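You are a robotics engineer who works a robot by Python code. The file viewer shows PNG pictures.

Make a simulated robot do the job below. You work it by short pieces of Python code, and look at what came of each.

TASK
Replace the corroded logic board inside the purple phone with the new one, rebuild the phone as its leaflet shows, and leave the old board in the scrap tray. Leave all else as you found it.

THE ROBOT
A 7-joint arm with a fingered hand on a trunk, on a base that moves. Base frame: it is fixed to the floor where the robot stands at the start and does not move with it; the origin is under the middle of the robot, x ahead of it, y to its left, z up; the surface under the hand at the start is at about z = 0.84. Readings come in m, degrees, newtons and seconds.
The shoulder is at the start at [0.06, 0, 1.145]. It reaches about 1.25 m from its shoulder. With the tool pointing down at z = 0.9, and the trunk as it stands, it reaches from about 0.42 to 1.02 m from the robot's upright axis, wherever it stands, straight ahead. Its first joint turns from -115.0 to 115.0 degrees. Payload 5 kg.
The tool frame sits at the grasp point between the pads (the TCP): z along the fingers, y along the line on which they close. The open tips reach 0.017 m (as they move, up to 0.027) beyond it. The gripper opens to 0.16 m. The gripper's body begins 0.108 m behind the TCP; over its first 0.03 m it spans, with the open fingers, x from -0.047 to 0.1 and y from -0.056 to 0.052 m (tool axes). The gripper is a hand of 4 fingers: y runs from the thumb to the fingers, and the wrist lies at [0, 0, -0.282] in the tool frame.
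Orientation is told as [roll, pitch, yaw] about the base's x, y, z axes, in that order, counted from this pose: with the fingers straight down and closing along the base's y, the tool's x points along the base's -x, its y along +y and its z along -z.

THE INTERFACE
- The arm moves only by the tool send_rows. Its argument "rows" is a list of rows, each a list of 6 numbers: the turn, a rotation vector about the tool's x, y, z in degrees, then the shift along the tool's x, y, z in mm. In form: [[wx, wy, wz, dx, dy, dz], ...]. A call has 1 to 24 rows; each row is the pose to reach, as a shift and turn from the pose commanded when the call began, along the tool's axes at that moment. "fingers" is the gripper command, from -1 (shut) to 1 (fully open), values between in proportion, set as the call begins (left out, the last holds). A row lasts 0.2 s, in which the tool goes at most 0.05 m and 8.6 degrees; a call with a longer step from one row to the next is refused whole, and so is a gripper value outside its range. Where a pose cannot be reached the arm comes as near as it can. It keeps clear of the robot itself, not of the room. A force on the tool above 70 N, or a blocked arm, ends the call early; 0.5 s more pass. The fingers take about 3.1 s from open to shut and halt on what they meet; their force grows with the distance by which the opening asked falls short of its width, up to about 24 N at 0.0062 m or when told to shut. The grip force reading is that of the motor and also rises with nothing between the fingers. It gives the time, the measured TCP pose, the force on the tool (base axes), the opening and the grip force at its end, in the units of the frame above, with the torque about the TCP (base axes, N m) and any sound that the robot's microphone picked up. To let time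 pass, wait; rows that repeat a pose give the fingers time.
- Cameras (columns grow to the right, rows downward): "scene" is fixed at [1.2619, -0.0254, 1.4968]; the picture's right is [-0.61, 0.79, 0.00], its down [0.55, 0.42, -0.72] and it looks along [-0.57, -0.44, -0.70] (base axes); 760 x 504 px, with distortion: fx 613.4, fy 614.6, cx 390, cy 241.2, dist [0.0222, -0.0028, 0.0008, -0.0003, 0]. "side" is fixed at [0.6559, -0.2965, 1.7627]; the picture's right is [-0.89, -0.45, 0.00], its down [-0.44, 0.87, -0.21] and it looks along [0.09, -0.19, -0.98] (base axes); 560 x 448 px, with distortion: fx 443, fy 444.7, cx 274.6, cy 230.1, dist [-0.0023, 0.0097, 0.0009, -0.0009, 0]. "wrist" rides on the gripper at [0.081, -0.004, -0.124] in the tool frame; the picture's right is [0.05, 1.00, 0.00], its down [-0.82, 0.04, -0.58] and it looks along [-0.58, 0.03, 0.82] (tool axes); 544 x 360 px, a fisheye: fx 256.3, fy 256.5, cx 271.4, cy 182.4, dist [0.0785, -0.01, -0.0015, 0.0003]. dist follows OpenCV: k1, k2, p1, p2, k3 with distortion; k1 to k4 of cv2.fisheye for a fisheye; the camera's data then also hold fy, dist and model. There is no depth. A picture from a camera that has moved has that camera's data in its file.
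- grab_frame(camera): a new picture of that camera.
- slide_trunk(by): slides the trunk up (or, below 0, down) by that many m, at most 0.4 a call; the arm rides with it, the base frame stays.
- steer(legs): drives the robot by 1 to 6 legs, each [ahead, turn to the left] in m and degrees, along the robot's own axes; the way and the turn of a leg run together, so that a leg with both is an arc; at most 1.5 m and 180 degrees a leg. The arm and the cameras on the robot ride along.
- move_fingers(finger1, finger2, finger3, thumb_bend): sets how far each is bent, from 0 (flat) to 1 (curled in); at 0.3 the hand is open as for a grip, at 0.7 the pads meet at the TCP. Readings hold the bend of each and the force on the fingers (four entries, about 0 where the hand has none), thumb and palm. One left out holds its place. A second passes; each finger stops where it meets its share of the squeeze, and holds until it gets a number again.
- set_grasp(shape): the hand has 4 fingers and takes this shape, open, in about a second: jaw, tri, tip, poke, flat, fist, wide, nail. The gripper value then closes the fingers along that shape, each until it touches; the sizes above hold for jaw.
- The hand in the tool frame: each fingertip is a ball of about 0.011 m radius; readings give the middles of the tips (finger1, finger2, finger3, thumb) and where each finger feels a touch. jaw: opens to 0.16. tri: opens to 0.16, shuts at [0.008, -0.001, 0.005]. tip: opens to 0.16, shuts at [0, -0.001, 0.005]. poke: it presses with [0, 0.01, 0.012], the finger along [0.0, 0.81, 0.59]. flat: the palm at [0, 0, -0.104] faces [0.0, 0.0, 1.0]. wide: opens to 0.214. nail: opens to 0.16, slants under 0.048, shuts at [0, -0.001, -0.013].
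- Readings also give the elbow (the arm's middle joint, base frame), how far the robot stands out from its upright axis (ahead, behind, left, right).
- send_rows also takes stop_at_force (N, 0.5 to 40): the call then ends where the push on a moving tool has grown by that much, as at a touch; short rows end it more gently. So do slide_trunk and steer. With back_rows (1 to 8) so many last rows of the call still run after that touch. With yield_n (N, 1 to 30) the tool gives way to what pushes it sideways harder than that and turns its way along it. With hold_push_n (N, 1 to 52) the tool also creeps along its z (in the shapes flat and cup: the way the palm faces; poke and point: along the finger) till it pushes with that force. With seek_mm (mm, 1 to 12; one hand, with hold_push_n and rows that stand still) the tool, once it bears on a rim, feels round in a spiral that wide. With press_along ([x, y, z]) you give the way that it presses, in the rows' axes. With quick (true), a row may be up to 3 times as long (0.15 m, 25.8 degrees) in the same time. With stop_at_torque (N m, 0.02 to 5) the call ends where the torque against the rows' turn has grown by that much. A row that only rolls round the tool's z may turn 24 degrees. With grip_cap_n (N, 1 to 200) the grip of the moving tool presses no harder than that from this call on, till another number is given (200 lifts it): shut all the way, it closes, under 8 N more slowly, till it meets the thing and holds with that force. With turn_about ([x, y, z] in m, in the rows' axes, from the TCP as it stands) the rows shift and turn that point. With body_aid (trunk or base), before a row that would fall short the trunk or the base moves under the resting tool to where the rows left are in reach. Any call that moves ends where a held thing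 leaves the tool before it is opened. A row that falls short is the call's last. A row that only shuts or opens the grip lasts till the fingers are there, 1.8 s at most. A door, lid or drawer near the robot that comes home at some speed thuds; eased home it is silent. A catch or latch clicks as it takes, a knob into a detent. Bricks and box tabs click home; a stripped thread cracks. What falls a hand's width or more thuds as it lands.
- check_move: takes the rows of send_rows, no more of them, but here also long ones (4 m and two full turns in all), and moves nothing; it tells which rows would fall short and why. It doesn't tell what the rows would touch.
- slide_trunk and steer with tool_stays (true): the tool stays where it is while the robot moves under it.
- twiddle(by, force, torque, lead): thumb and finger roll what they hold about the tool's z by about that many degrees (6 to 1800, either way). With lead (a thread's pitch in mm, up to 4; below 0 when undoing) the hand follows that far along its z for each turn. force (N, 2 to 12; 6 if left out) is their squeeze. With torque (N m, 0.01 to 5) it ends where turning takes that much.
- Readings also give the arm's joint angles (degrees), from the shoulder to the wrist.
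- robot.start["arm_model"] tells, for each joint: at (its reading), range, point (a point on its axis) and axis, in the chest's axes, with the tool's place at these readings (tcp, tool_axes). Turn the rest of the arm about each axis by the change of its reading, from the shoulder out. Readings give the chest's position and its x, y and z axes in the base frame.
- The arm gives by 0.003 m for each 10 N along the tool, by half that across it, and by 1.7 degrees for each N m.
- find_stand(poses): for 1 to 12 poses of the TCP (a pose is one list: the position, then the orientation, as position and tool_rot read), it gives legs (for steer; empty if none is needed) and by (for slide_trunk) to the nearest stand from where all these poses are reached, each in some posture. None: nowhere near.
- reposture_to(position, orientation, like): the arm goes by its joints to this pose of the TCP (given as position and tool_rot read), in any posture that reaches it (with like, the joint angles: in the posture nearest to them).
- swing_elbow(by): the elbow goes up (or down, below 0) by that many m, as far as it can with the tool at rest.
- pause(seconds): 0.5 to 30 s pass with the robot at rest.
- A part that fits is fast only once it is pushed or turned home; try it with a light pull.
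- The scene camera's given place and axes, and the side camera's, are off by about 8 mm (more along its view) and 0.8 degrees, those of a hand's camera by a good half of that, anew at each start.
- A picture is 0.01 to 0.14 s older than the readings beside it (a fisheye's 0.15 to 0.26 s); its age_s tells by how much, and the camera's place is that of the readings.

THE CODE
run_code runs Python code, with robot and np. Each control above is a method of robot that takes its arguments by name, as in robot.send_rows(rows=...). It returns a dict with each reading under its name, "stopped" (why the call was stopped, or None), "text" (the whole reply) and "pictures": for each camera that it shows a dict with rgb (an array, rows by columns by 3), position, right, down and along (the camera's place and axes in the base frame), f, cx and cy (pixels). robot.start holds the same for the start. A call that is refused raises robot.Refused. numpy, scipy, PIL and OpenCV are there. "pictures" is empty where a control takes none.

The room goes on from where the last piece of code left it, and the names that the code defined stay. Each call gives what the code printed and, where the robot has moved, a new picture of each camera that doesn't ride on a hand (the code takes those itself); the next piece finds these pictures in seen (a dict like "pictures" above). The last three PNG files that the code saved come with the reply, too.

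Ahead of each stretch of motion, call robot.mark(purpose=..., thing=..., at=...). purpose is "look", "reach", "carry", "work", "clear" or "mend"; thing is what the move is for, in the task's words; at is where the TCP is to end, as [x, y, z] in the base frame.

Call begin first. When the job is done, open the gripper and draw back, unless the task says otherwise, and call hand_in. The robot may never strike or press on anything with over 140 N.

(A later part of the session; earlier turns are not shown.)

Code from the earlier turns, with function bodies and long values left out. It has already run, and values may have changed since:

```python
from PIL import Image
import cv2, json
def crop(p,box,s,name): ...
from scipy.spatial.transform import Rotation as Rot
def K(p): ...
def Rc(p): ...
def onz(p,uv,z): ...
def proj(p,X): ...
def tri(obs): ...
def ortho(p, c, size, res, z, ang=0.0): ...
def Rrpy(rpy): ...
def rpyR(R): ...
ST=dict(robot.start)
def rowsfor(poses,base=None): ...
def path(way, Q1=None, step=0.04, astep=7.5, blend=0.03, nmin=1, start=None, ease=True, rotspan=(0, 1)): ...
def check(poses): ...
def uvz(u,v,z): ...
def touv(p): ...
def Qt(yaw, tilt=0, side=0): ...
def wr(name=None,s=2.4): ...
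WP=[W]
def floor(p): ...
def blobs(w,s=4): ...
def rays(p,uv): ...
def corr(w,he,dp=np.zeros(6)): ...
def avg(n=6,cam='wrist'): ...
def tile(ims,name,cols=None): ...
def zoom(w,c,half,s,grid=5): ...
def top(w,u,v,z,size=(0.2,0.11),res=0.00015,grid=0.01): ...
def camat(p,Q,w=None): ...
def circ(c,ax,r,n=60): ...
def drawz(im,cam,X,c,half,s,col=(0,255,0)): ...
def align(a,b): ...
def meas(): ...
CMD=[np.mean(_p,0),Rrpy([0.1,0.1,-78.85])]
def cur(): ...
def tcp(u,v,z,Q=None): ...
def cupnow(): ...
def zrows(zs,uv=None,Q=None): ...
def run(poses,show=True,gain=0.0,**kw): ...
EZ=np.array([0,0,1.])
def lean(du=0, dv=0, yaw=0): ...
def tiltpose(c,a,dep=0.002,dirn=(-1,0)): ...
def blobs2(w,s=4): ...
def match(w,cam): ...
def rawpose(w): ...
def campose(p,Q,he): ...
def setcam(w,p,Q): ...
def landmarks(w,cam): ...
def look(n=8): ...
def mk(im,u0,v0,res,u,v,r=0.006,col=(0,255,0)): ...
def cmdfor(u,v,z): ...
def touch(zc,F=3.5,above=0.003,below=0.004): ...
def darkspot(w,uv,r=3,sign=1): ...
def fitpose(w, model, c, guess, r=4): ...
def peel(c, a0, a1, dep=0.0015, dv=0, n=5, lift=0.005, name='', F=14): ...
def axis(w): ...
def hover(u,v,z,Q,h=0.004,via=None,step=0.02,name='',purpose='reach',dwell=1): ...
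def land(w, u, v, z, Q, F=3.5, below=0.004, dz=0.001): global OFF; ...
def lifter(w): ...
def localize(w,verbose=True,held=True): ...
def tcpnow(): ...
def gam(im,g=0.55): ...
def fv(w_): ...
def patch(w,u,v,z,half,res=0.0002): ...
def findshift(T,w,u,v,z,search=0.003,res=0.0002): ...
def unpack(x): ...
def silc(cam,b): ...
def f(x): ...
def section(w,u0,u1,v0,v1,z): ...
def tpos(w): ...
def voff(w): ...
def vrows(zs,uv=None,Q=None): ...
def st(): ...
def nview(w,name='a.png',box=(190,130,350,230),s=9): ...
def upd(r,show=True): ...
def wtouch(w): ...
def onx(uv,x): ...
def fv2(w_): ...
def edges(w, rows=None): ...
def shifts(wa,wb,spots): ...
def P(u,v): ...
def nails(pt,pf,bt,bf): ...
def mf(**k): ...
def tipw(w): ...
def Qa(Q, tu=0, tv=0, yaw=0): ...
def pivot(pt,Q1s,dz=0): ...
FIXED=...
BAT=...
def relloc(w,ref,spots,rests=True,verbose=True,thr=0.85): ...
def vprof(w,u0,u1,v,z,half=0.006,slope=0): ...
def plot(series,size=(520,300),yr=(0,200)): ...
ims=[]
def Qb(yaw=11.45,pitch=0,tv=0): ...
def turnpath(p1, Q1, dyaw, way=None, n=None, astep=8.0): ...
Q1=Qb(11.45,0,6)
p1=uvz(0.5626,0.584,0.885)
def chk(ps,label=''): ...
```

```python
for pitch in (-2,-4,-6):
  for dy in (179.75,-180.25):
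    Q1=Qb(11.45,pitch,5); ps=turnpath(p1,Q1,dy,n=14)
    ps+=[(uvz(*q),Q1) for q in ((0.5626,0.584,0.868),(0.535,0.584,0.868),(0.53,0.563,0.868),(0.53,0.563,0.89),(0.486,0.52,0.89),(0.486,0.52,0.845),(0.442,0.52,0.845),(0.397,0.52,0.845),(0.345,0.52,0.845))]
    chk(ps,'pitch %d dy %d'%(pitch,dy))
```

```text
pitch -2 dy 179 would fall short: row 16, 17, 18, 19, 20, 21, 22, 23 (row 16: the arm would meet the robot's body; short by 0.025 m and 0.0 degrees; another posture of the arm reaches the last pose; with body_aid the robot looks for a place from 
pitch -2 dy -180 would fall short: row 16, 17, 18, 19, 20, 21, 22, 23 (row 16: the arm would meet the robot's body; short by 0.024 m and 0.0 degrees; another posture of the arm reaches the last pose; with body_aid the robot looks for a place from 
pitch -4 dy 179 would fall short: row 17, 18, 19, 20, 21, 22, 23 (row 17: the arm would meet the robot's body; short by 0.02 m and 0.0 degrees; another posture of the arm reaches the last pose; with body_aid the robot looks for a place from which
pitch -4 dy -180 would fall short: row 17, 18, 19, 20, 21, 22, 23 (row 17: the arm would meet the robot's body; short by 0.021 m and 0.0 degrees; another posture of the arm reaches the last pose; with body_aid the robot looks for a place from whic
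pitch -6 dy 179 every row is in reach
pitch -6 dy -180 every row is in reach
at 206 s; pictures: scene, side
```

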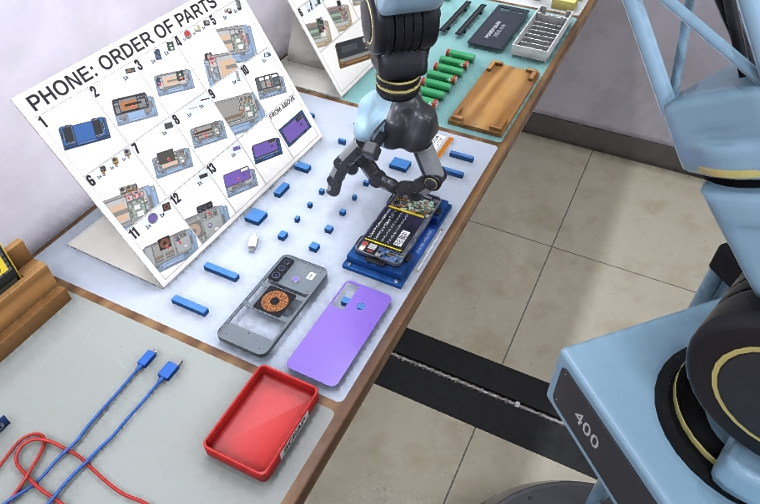

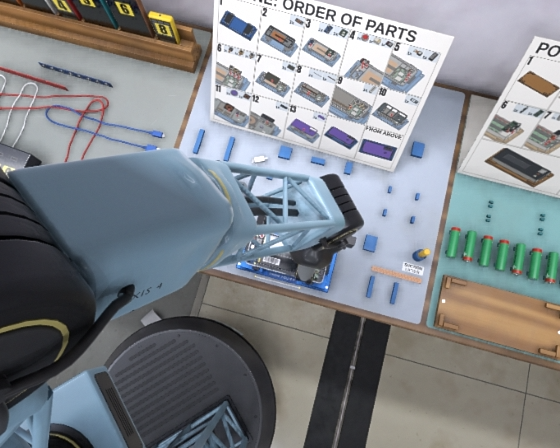

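```python
robot.mark(purpose='mend',thing='big rear camera',at=list(uvz(0.5626,0.584,0.877)))
r=upd(robot.slide_trunk(by=0.12,tool_stays=True)); print(r['joint angles'],r['elbow']); CMD[:]=list(meas())
QC1=Qb(11.45,0,5)
ps=turnpath(uvz(0.5626,0.584,0.895),QC1,-180.25,way=[uvz(0.5626,0.585,0.903)],n=24)
print(max(np.degrees(np.linalg.norm(Rot.from_matrix(b[1]@a[1].T).as_rotvec())) for a,b in zip([cur()]+ps,ps)))
r=chk(ps)
if 'every row' in r['text']:
    run(ps,fingers=fv(0.0105),grip_cap_n=200); st(); print(ST['joint angles'])
    run(vrows([0.889,0.882,0.878,0.877,0.877])); st()
    w=look(10); print(tpos(w)*1000); tipw(w); wc1=w
    nview(w,'a.png',(190,110,350,230),9)
    Image.fromarray(gam(w['rgb'].astype(np.uint8),0.7)).resize((1088,720),Image.LANCZOS).save('b.png')
```

```text
t 207.9 cup [562.  585.9 886. ] rot [0.2, 0.1, -168.3] Fuv [0.2 0.2 0. ] T [0.0, 0.0, -0.02] w 0.0 stop None
[69.9, 44.0, -9.8, 119.0, 22.2, 18.6, -52.6] [0.7783, -0.3081, 1.5929]
8.404685702542103
 every row is in reach
t 213.2 cup [562.8 583.8 897.1] rot [-5.0, 0.0, 11.4] Fuv [-0.2 -0.5  0. ] T [0.0, -0.03, 0.02] w 0.0104 stop None
   meas-cmd [ 0.2 -0.2  2.1]
   tips [0.0002, 0.0162, -0.0124] [0.0004, -0.0182, -0.014] touch None ff [0.1, 0.0, 0.1, 0.0, 0.0, 0.0] 0.2 bend [0.01, 0.72, 0.01, 0.58] idle [0.0301, 0.1255, -0.015]
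[45.9, 50.6, -40.2, 122.4, 75.6, 33.3, 81.5]
t 214.3 cup [561.2 582.8 878.9] rot [-4.9, 0.1, 11.7] Fuv [-1.9  0.7 -0.1] T [-0.01, 0.0, -0.02] w 0.0104 stop None
   meas-cmd [-1.1 -1.3  1.9]
   tips [0.0002, 0.0162, -0.0124] [0.0004, -0.0182, -0.014] touch None ff [0.0, 0.1, 0.0, 0.0, 0.0, 0.0] 0.1 bend [0.01, 0.72, 0.01, 0.58] idle [0.0301, 0.1255, -0.015]
  loc n=7+0 rms 0.88 cmd [562.6 584.  877. ] vis-cmd [-0.58 -0.28  2.35] [0.01 0.18 0.11]
[562.0174 583.7159 879.353 ]
    ball centres: finger [561.8 566.5 890.3] thumb [561.7 600.6 894.9]
at 214 s; pictures: scene, side, a.png, b.png
```

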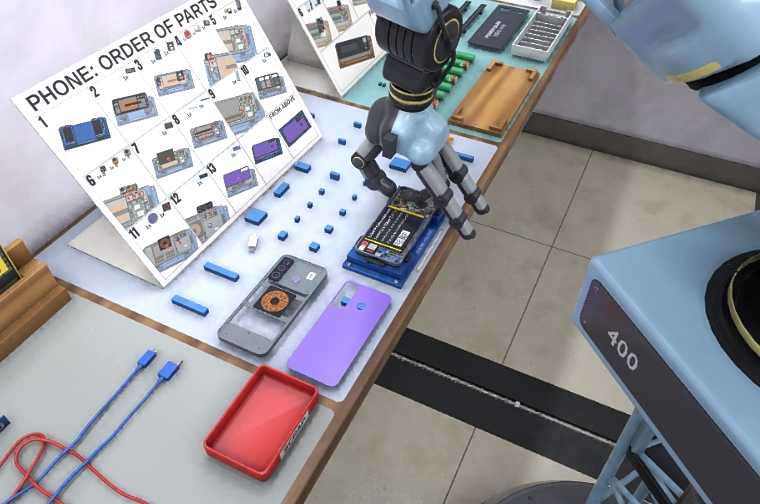

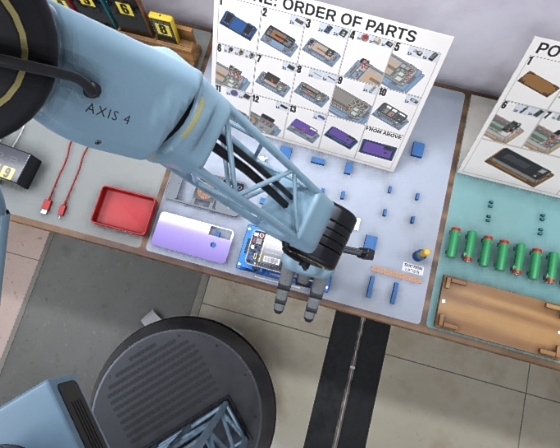

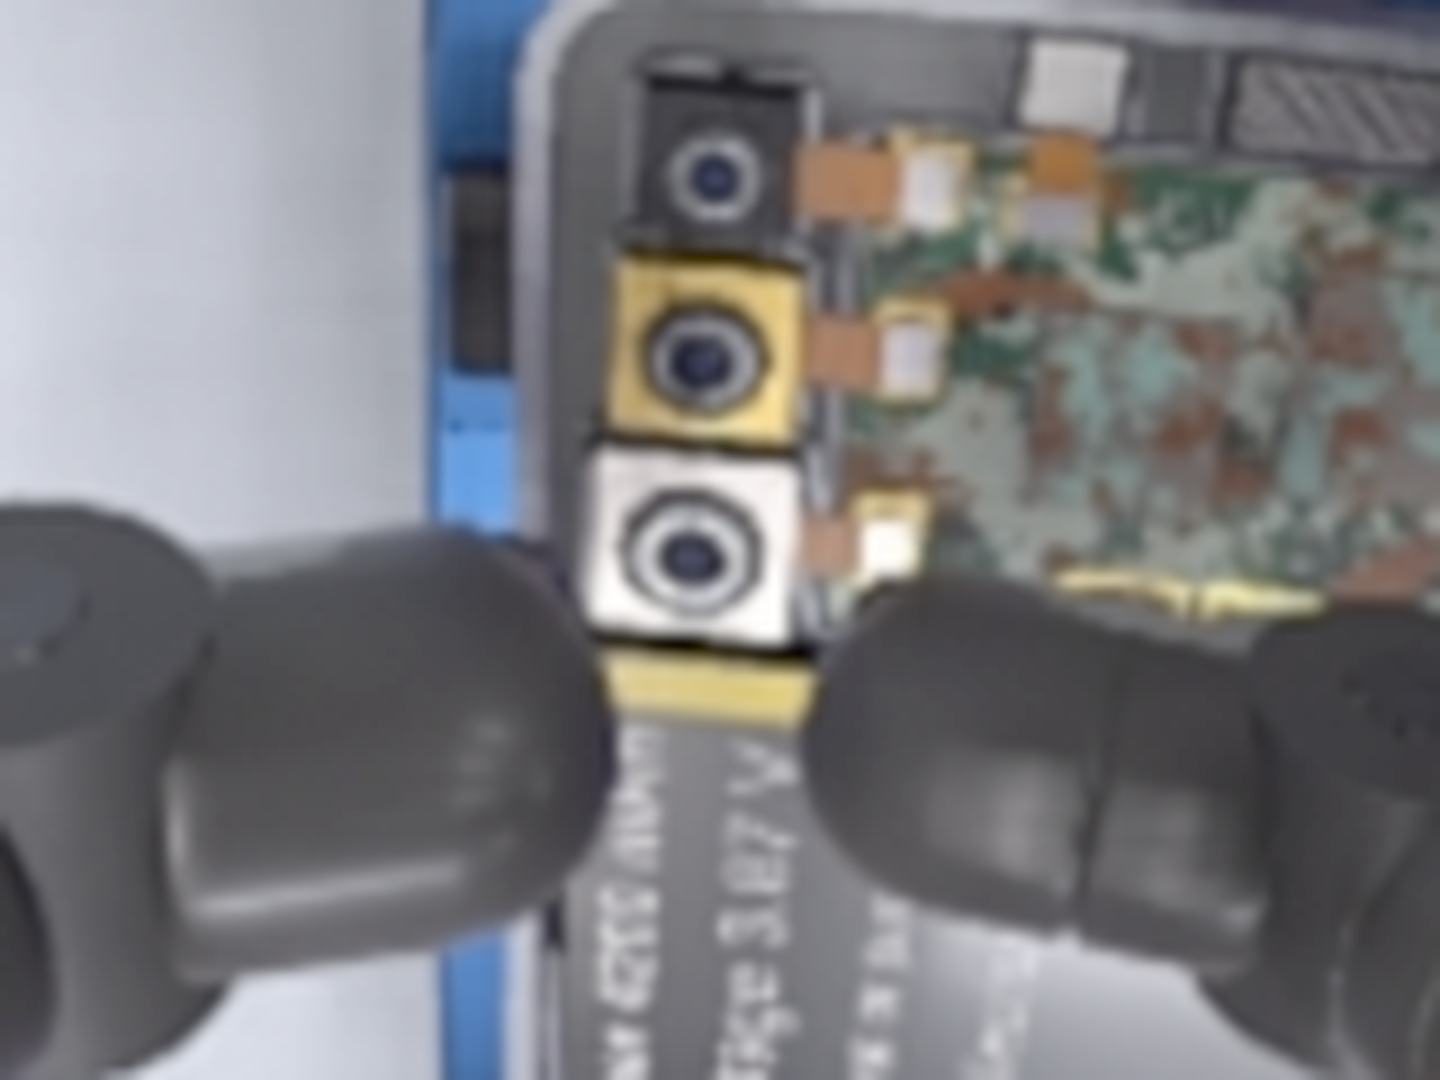

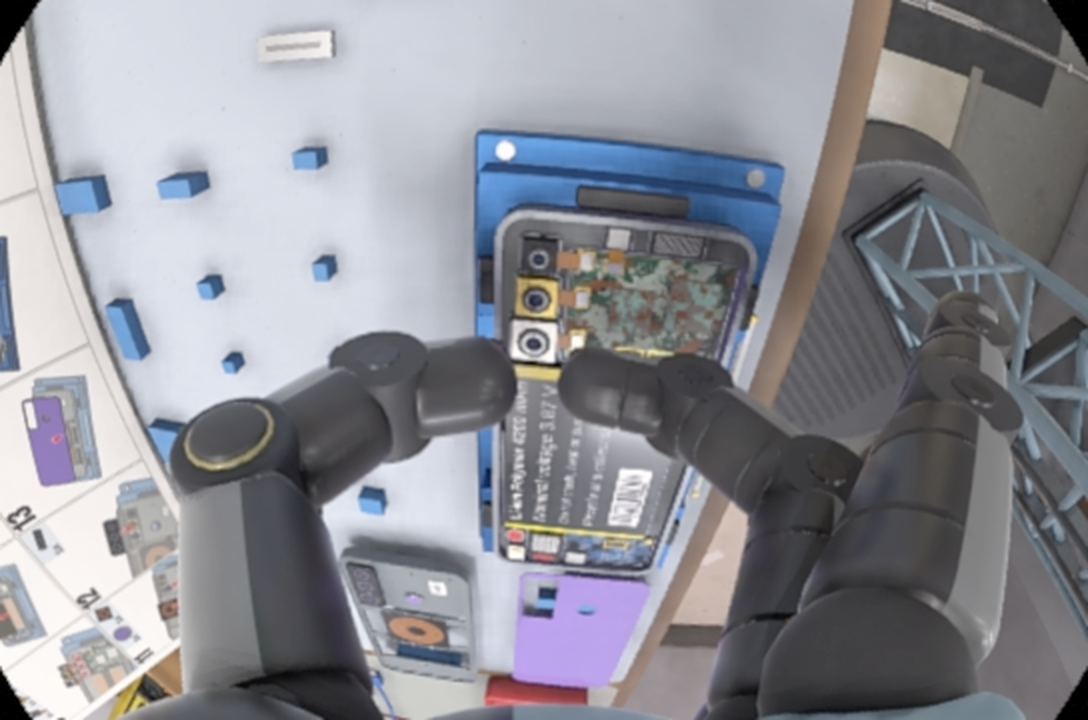

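```python
NT_=np.array([0,0.0063,0.01205]); NF_=np.array([0,-0.0072,0.0097])
def nailw(w):
    p,Q=w['vis']; t=np.array(ST['fingertips'][3])*[0,1,0]+[0,0,-0.014]+NT_; f=np.array(ST['fingertips'][1])*[0,1,0]+[0,0,-0.0125]+NF_
    print('    nails: thumb',(touv(p+Q@t)*1000).round(1),'finger',(touv(p+Q@f)*1000).round(1))
def gap(w,y0=176,y1=204):
    # inner edges of the two dark tips along image rows, in the tool frame
    g=cv2.GaussianBlur(w['rgb'].astype(np.float32).mean(2),(0,0),0.6); return g
QC1=Qb(11.45,0,3)
robot.mark(purpose='reach',thing='big rear camera',at=list(uvz(0.5626,0.5843,0.868)))
run(path([uvz(0.5632,0.5846,0.8725)],QC1,step=0.002,nmin=3)+[(uvz(0.5632,0.5846,0.8725),QC1)],fingers=fv(0.007)); st()
w=look(10); relloc(w,wc1,FIXED+BAT); tipw(w); nailw(w)
nview(w,'a.png',(190,110,350,230),9)
Image.fromarray(gam(top(wc1,0.548,0.578,0.871,(0.06,0.05),0.00008,0.005),0.7)).save('b.png')
```

```text
t 215.8 cup [564.3 584.1 875.3] rot [-3.0, -0.3, 11.6] Fuv [-0.4 -0.1  0. ] T [0.02, 0.0, -0.01] w 0.0071 stop None
   meas-cmd [ 1.1 -0.5  2.8]
   tips [-0.0001, 0.0138, -0.0127] [-0.0001, -0.0162, -0.014] touch None ff [0.1, 0.0, 0.0, 0.1, 0.0, 0.1] 0.0 bend [0.03, 0.73, 0.02, 0.59] idle [0.0304, 0.1218, -0.0132]
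  loc n=7+0 rms 0.95 cmd [563.2 584.6 872.5] vis-cmd [0.36 0.5  1.94] [ 0.02 -0.08  0.11]
  rel n=7+14 rms 2.38 tcp [563.56 585.19 874.37] vis-cmd [0.36 0.59 1.87] [ 0.01 -0.05  0.11]
    ball centres: finger [563.6 570.7 886.3] thumb [563.7 600.6 889.2]
    nails: thumb [563.6 595.  876.8] finger [563.5 578.5 876.8]
at 216 s; pictures: scene, side, a.png, b.png
```

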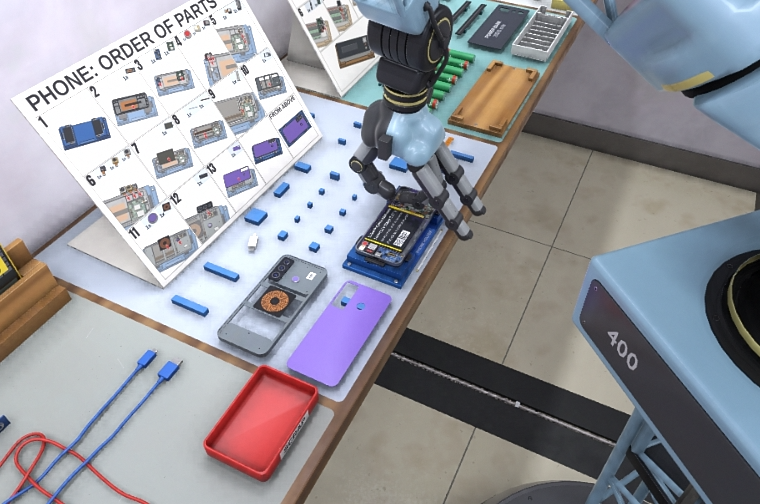

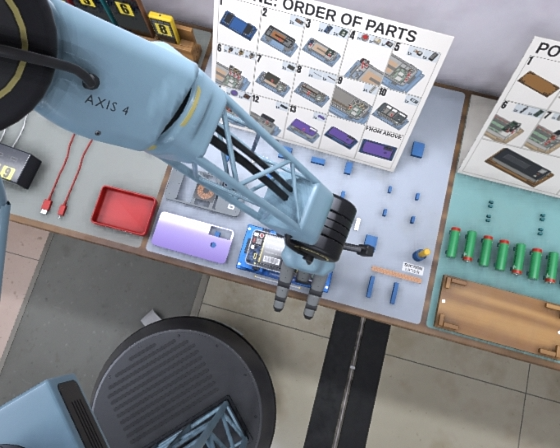

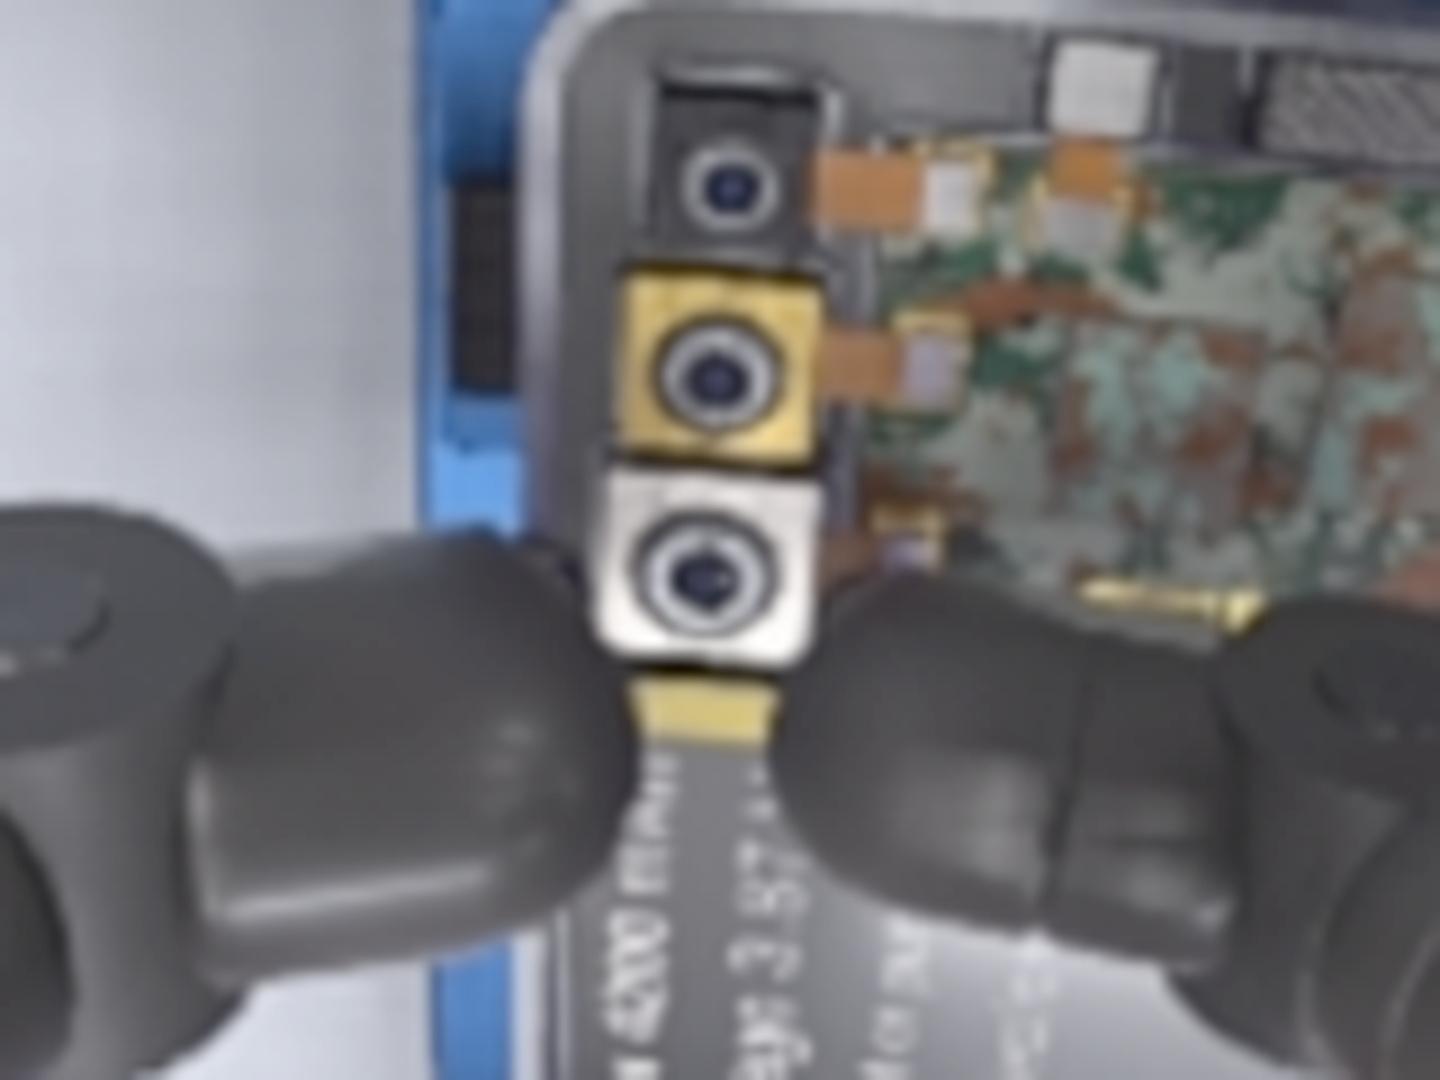

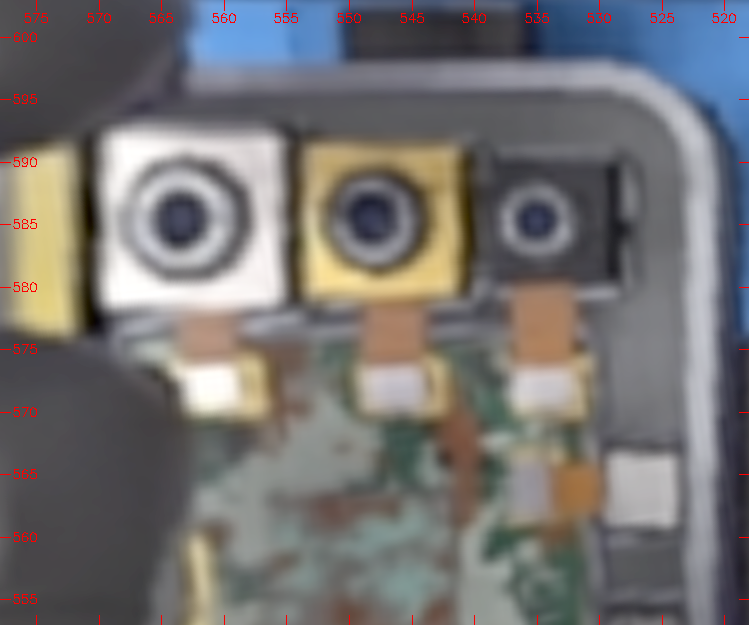

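```python
r=run(vrows(np.arange(0.872,0.8625,-0.0007),(0.5626,0.5835),QC1),stop_at_force=3.2); st()
w=look(8); relloc(w,wc1,FIXED+BAT); tipw(w); nailw(w)
nview(w,'a.png',(190,130,350,230),8)
```

```text
t 218.8 cup [562.7 584.4 867.9] rot [-3.0, -0.2, 11.5] Fuv [-0.5  0.4  2.6] T [-0.02, -0.02, 0.01] w 0.0072 stop stopped in row 13: the force on the tool changed by as much as was asked; the commanded pose now lies on the row's line, as far along as the tool got
   >> stopped in row 13: the force on the tool changed by as much as was asked; the commanded pose now lies on the row's line, as far along as the tool got
   tips [-0.0001, 0.0138, -0.0127] [-0.0001, -0.0162, -0.014] touch [None, None, None, [0.0013, -0.0127, -0.0012]] ff [0.0, 0.0, 0.0, 0.0, 2.1, 0.0] 0.1 bend [0.02, 0.73, 0.02, 0.59] idle [0.0301, 0.1241, -0.0152]
  loc n=6+0 rms 0.49 cmd [562.6 583.5 867.9] vis-cmd [-0.16  1.3  -0.05] [-0.03 -0.03  0.1 ]
  rel n=6+12 rms 0.99 tcp [562.39 584.75 867.79] vis-cmd [-0.21  1.25 -0.11] [-0.08 -0.03  0.1 ]
    ball centres: finger [562.5 570.3 879.7] thumb [562.5 600.2 882.6]
    contact [561.1 597.4 869.7]
    nails: thumb [562.4 594.5 870.3] finger [562.4 578.  870.2]
at 219 s; pictures: scene, side, a.png
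```

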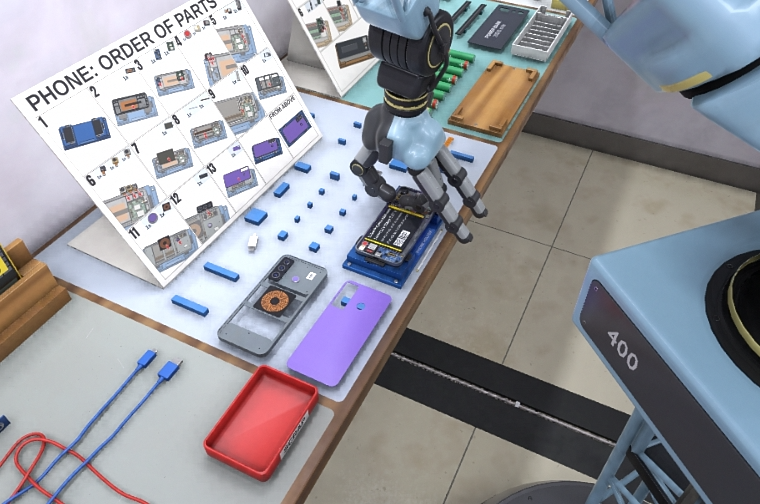

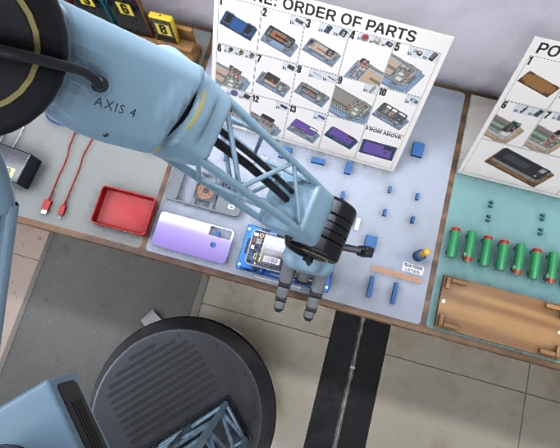

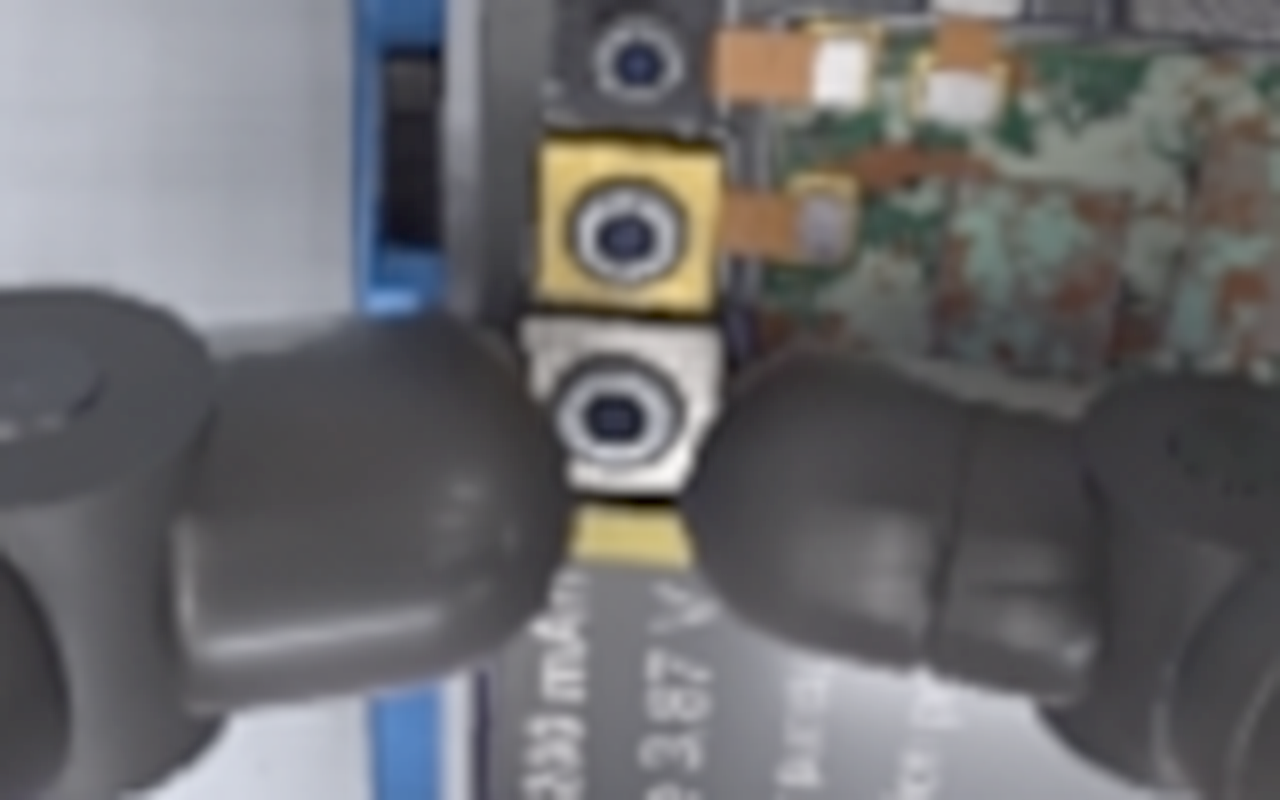

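```python
c=tcpnow()
r=run([(uvz(c[0],c[1]-0.0008,c[2]+0.0003),QC1),(uvz(c[0],c[1]-0.0016,c[2]+0.0002),QC1),(uvz(c[0],c[1]-0.0016,c[2]-0.0005),QC1),(uvz(c[0],c[1]-0.0016,c[2]-0.001),QC1),(uvz(c[0],c[1]-0.0016,c[2]-0.001),QC1)]); st()
w=look(8); relloc(w,wc1,FIXED+BAT); tipw(w); nailw(w)
for i in range(2):
    upd(robot.pause(seconds=0.5),False) if False else None
nview(w,'a.png',(190,130,350,230),8)
```

```text
t 219.9 cup [562.5 582.7 868.5] rot [-3.0, -0.1, 11.4] Fuv [-0.4  2.   4.1] T [-0.05, -0.01, 0.0] w 0.0064 stop None
   meas-cmd [-0.   0.5  0.4]
   tips [-0.0001, 0.0138, -0.0127] [-0.0001, -0.0158, -0.0127] touch [None, None, None, [-0.0003, -0.0131, -0.0009]] ff [0.0, 0.0, 0.0, 0.0, 3.6, 0.0] 0.1 bend [0.02, 0.73, 0.02, 0.6] idle [0.0301, 0.1241, -0.0152]
  loc n=6+0 rms 0.55 cmd [562.6 581.9 866.9] vis-cmd [0.14 1.86 1.71] [-0.09 -0.03  0.09]
  rel n=6+14 rms 1.59 tcp [562.73 583.81 868.43] vis-cmd [0.13 1.91 1.53] [-0.14 -0.05  0.09]
    ball centres: finger [562.8 569.3 880.3] thumb [562.9 598.9 882. ]
    contact [563.1 596.8 870. ]
    nails: thumb [562.7 593.2 870.9] finger [562.7 577.1 870.9]
at 220 s; pictures: scene, side, a.png
```

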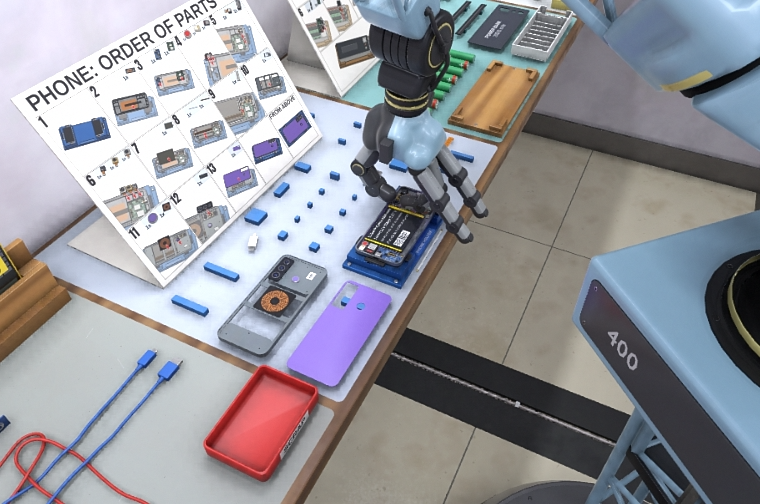

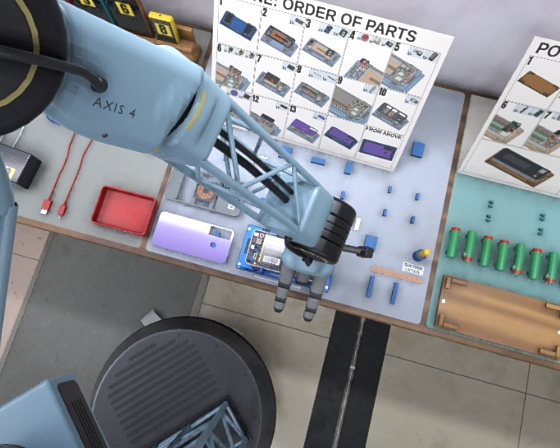

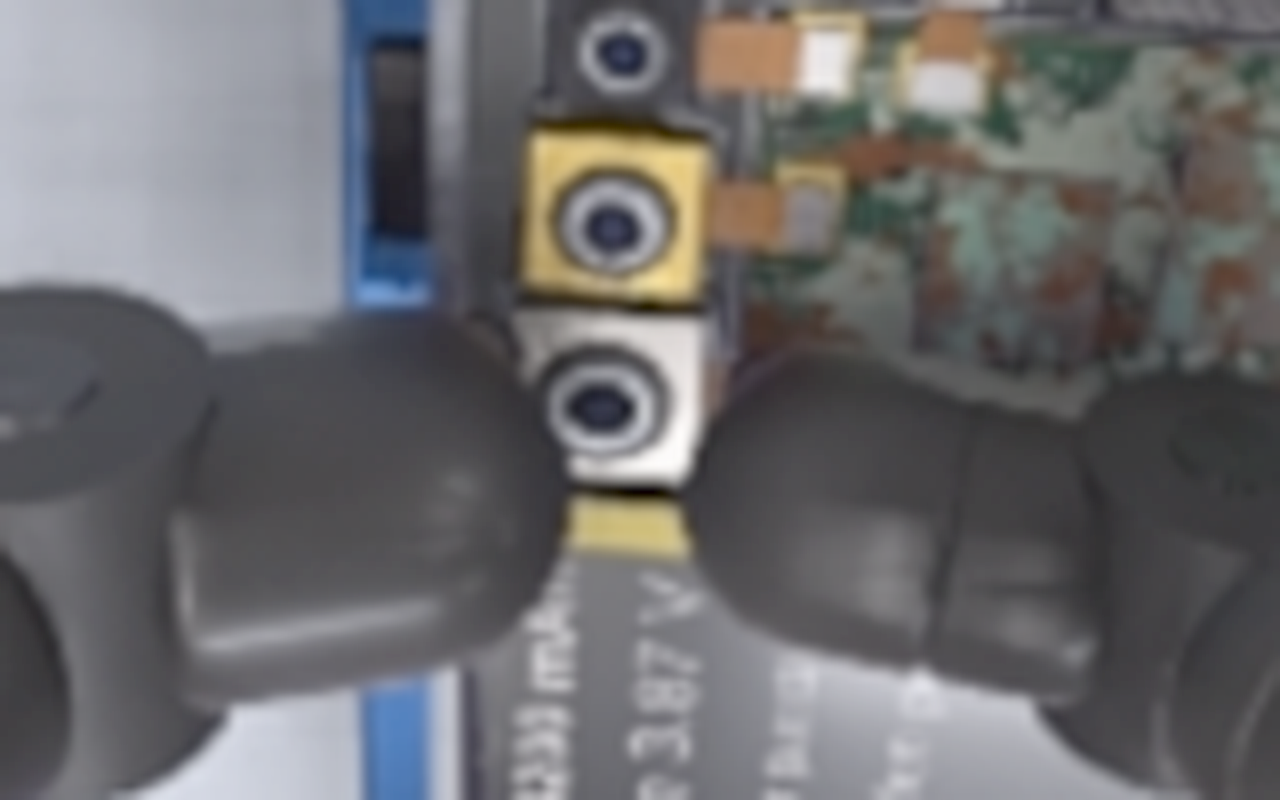

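```python
NT_=np.array([0,0.0033,0.0126])
c=tcpnow()
run([(uvz(c[0],c[1],c[2]+0.0015),QC1),(uvz(c[0],c[1]-0.0009,c[2]+0.002),QC1)])
r=run(vrows(np.arange(c[2]+0.0015,0.862,-0.0006)),stop_at_force=3); st()
w=look(8); relloc(w,wc1,FIXED+BAT); tipw(w); nailw(w)
nview(w,'a.png',(190,130,350,230),8)
```

```text
t 220.8 cup [564.6 582.6 869.4] rot [-3.0, -0.2, 11.6] Fuv [-0.8  1.8  0.4] T [0.01, 0.01, 0.01] w 0.0069 stop None
   meas-cmd [2.1 1.3 0.4]
t 221.8 cup [564.4 583.  868.9] rot [-3.0, -0.2, 11.6] Fuv [0.6 2.7 1.7] T [-0.03, -0.01, 0.04] w 0.007 stop stopped in row 3: the force on the tool changed by as much as was asked; the commanded pose now lies on the row's line, as far along as the tool got
   >> heard: pop
   >> stopped in row 3: the force on the tool changed by as much as was asked; the commanded pose now lies on the row's line, as far along as the tool got
   tips [-0.0001, 0.0138, -0.0127] [-0.0001, -0.0167, -0.0145] touch [None, None, None, [0.0005, -0.0071, -0.0016]] ff [0.0, 0.1, 0.1, 0.1, 3.1, 0.0] 0.1 bend [0.02, 0.73, 0.02, 0.59] idle [0.0301, 0.1241, -0.0152]
  loc n=6+0 rms 0.72 cmd [562.6 581.  868.9] vis-cmd [0.76 1.69 0.1 ] [ 0.06 -0.01  0.12]
  rel n=6+15 rms 1.20 tcp [563.29 582.77 868.57] vis-cmd [ 0.69  1.77 -0.33] [-0.05 -0.13  0.13]
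    ball centres: finger [563.3 568.3 880.5] thumb [563.4 598.7 883.9]
    contact [562.8 589.8 870.5]
    nails: thumb [563.3 596.1 870.7] finger [563.3 576.  871. ]
at 222 s; pictures: scene, side, a.png
```

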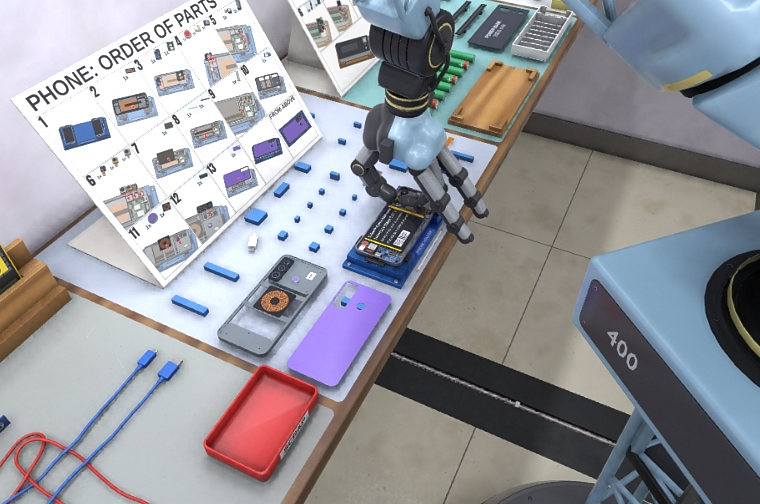

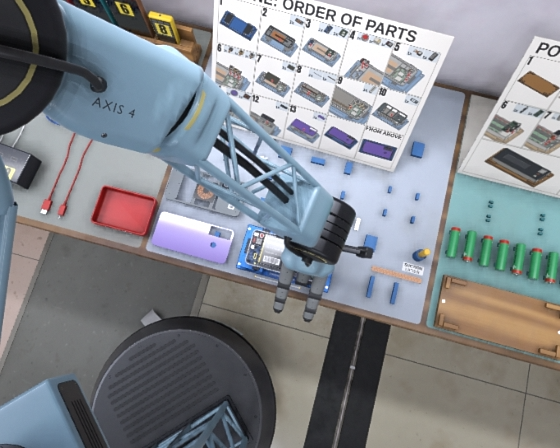

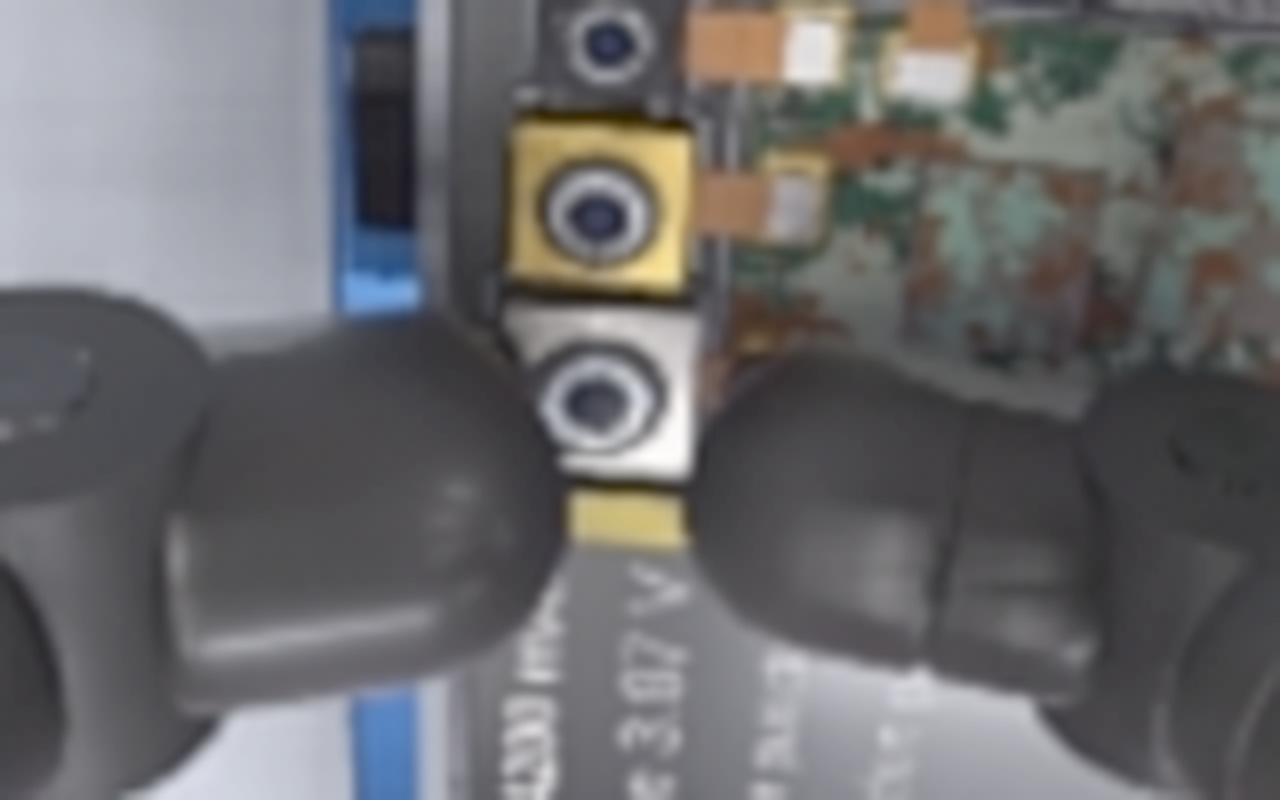

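```python
NT_=np.array([0,0.0092,0.0127]); NF_=np.array([0,-0.0084,0.0101])
c=tcpnow()
run([(uvz(c[0]-0.0004,c[1]+0.0012,c[2]-0.0002),QC1),(uvz(c[0]-0.0005,c[1]+0.0025,c[2]-0.0006),QC1),(uvz(c[0]-0.0005,c[1]+0.0025,c[2]-0.001),QC1),(uvz(c[0]-0.0005,c[1]+0.0025,c[2]-0.001),QC1)]); st()
w=look(8); relloc(w,wc1,FIXED+BAT); tipw(w); nailw(w)
nview(w,'a.png',(190,130,350,230),8)
```

```text
t 222.7 cup [562.5 584.5 868.6] rot [-3.0, -0.2, 11.6] Fuv [0.8 2.4 2. ] T [0.01, 0.01, 0.03] w 0.0062 stop None
   >> heard: snap
   meas-cmd [0.2 0.6 0.1]
   tips [-0.0001, 0.0138, -0.0127] [-0.0001, -0.0151, -0.0152] touch [None, None, None, [0.0009, -0.008, -0.0023]] ff [0.0, 0.0, 0.1, 0.0, 4.0, 0.0] 0.0 bend [0.02, 0.73, 0.02, 0.6] idle [0.0301, 0.1241, -0.0152]
  loc n=6+0 rms 0.50 cmd [562.1 583.5 867.9] vis-cmd [0.74 0.81 0.38] [ 0.08 -0.05  0.11]
  rel n=6+13 rms 1.73 tcp [562.8  584.33 867.96] vis-cmd [0.7  0.83 0.06] [-0.02 -0.11  0.13]
    ball centres: finger [562.8 569.9 879.9] thumb [562.9 598.6 883.9]
    contact [561.9 592.2 870.7]
    nails: thumb [562.8 590.2 869.6] finger [562.8 578.8 870.1]
at 223 s; pictures: scene, side, a.png
```

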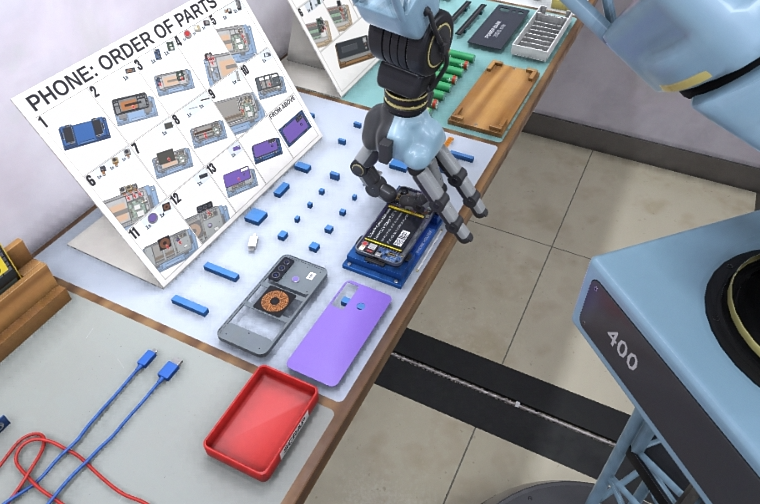

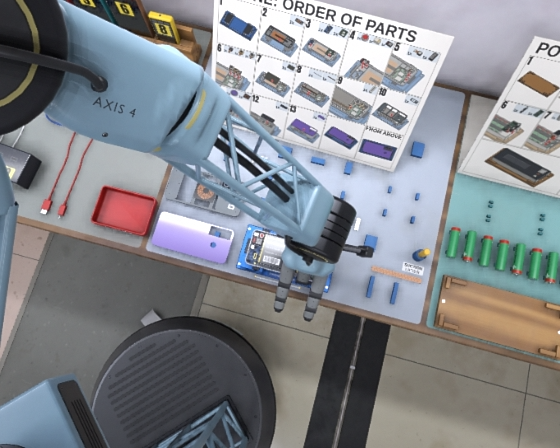

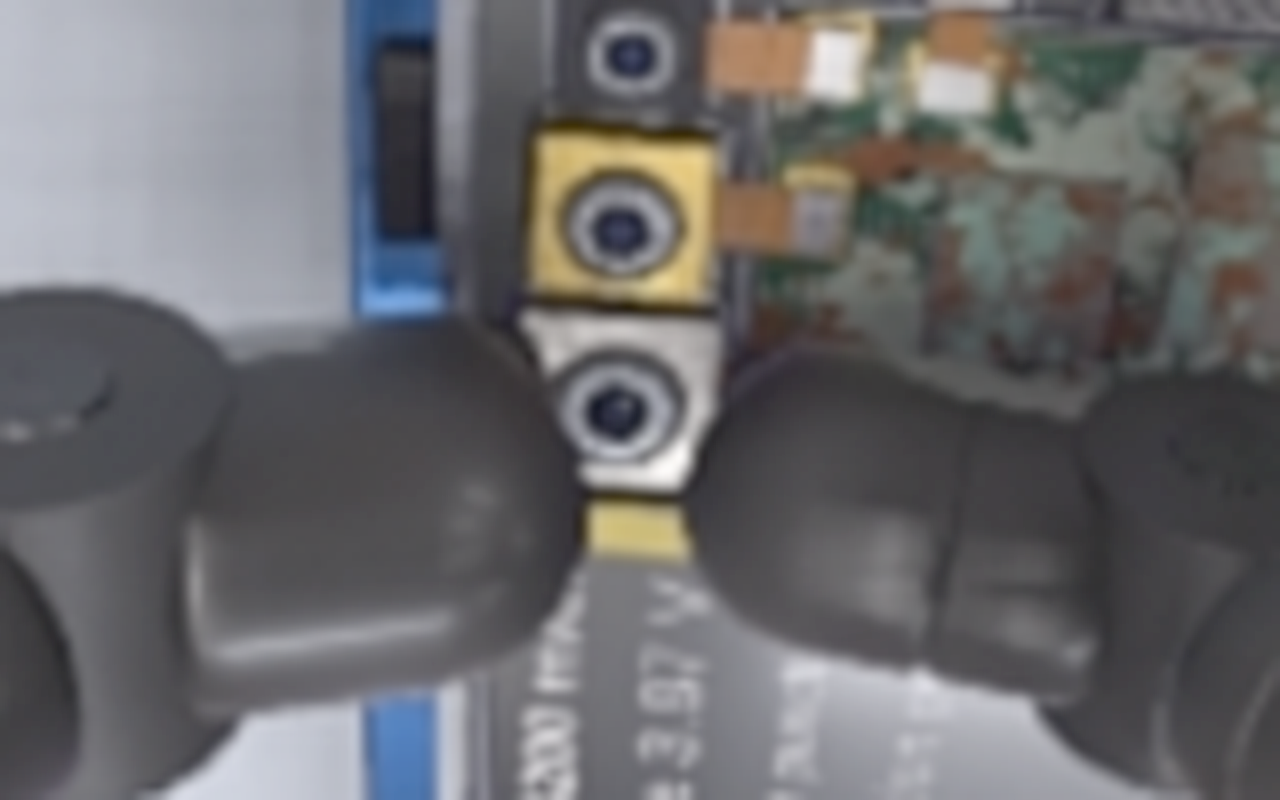

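```python
p,Q=cur(); r=run([(p,Q)]*4,fingers=-1,grip_cap_n=5); st()
w=look(8); relloc(w,wc1,FIXED+BAT); tipw(w); nailw(w)
nview(w,'a.png',(190,130,350,230),8)
```

```text
t 224.3 cup [562.4 584.4 868.4] rot [-3.0, -0.2, 11.6] Fuv [2.5 0.5 0. ] T [-0.02, -0.01, 0.02] w 0.0049 stop None
   >> mean force: [2.15, -0.21, 1.35]
   meas-cmd [-0.1  0.8  0.5]
   tips [0.0003, 0.0133, -0.012] [0.0005, -0.0158, -0.0137] touch [None, [0.0007, 0.0057, -0.0018], None, [0.0004, -0.0096, -0.0022]] ff [0.1, 3.9, 0.0, 0.0, 5.9, 0.0] 4.5 bend [0.19, 0.73, 0.16, 0.86] idle [0.0295, 0.1041, -0.0003]
  loc n=6+0 rms 0.45 cmd [562.1 583.5 867.9] vis-cmd [0.66 0.69 0.32] [ 0.05 -0.02  0.11]
  rel n=6+12 rms 1.45 tcp [562.79 584.28 867.86] vis-cmd [ 0.69  0.78 -0.04] [-0.04 -0.07  0.14]
    ball centres: finger [562.4 570.4 879.1] thumb [562.3 599.3 882.4]
    contact [562.1 578.5 869.4]
    contact [562.4 593.8 870.6]
    nails: thumb [562.8 590.8 869.5] finger [562.8 579.3 870. ]
at 224 s; pictures: scene, side, a.png
```

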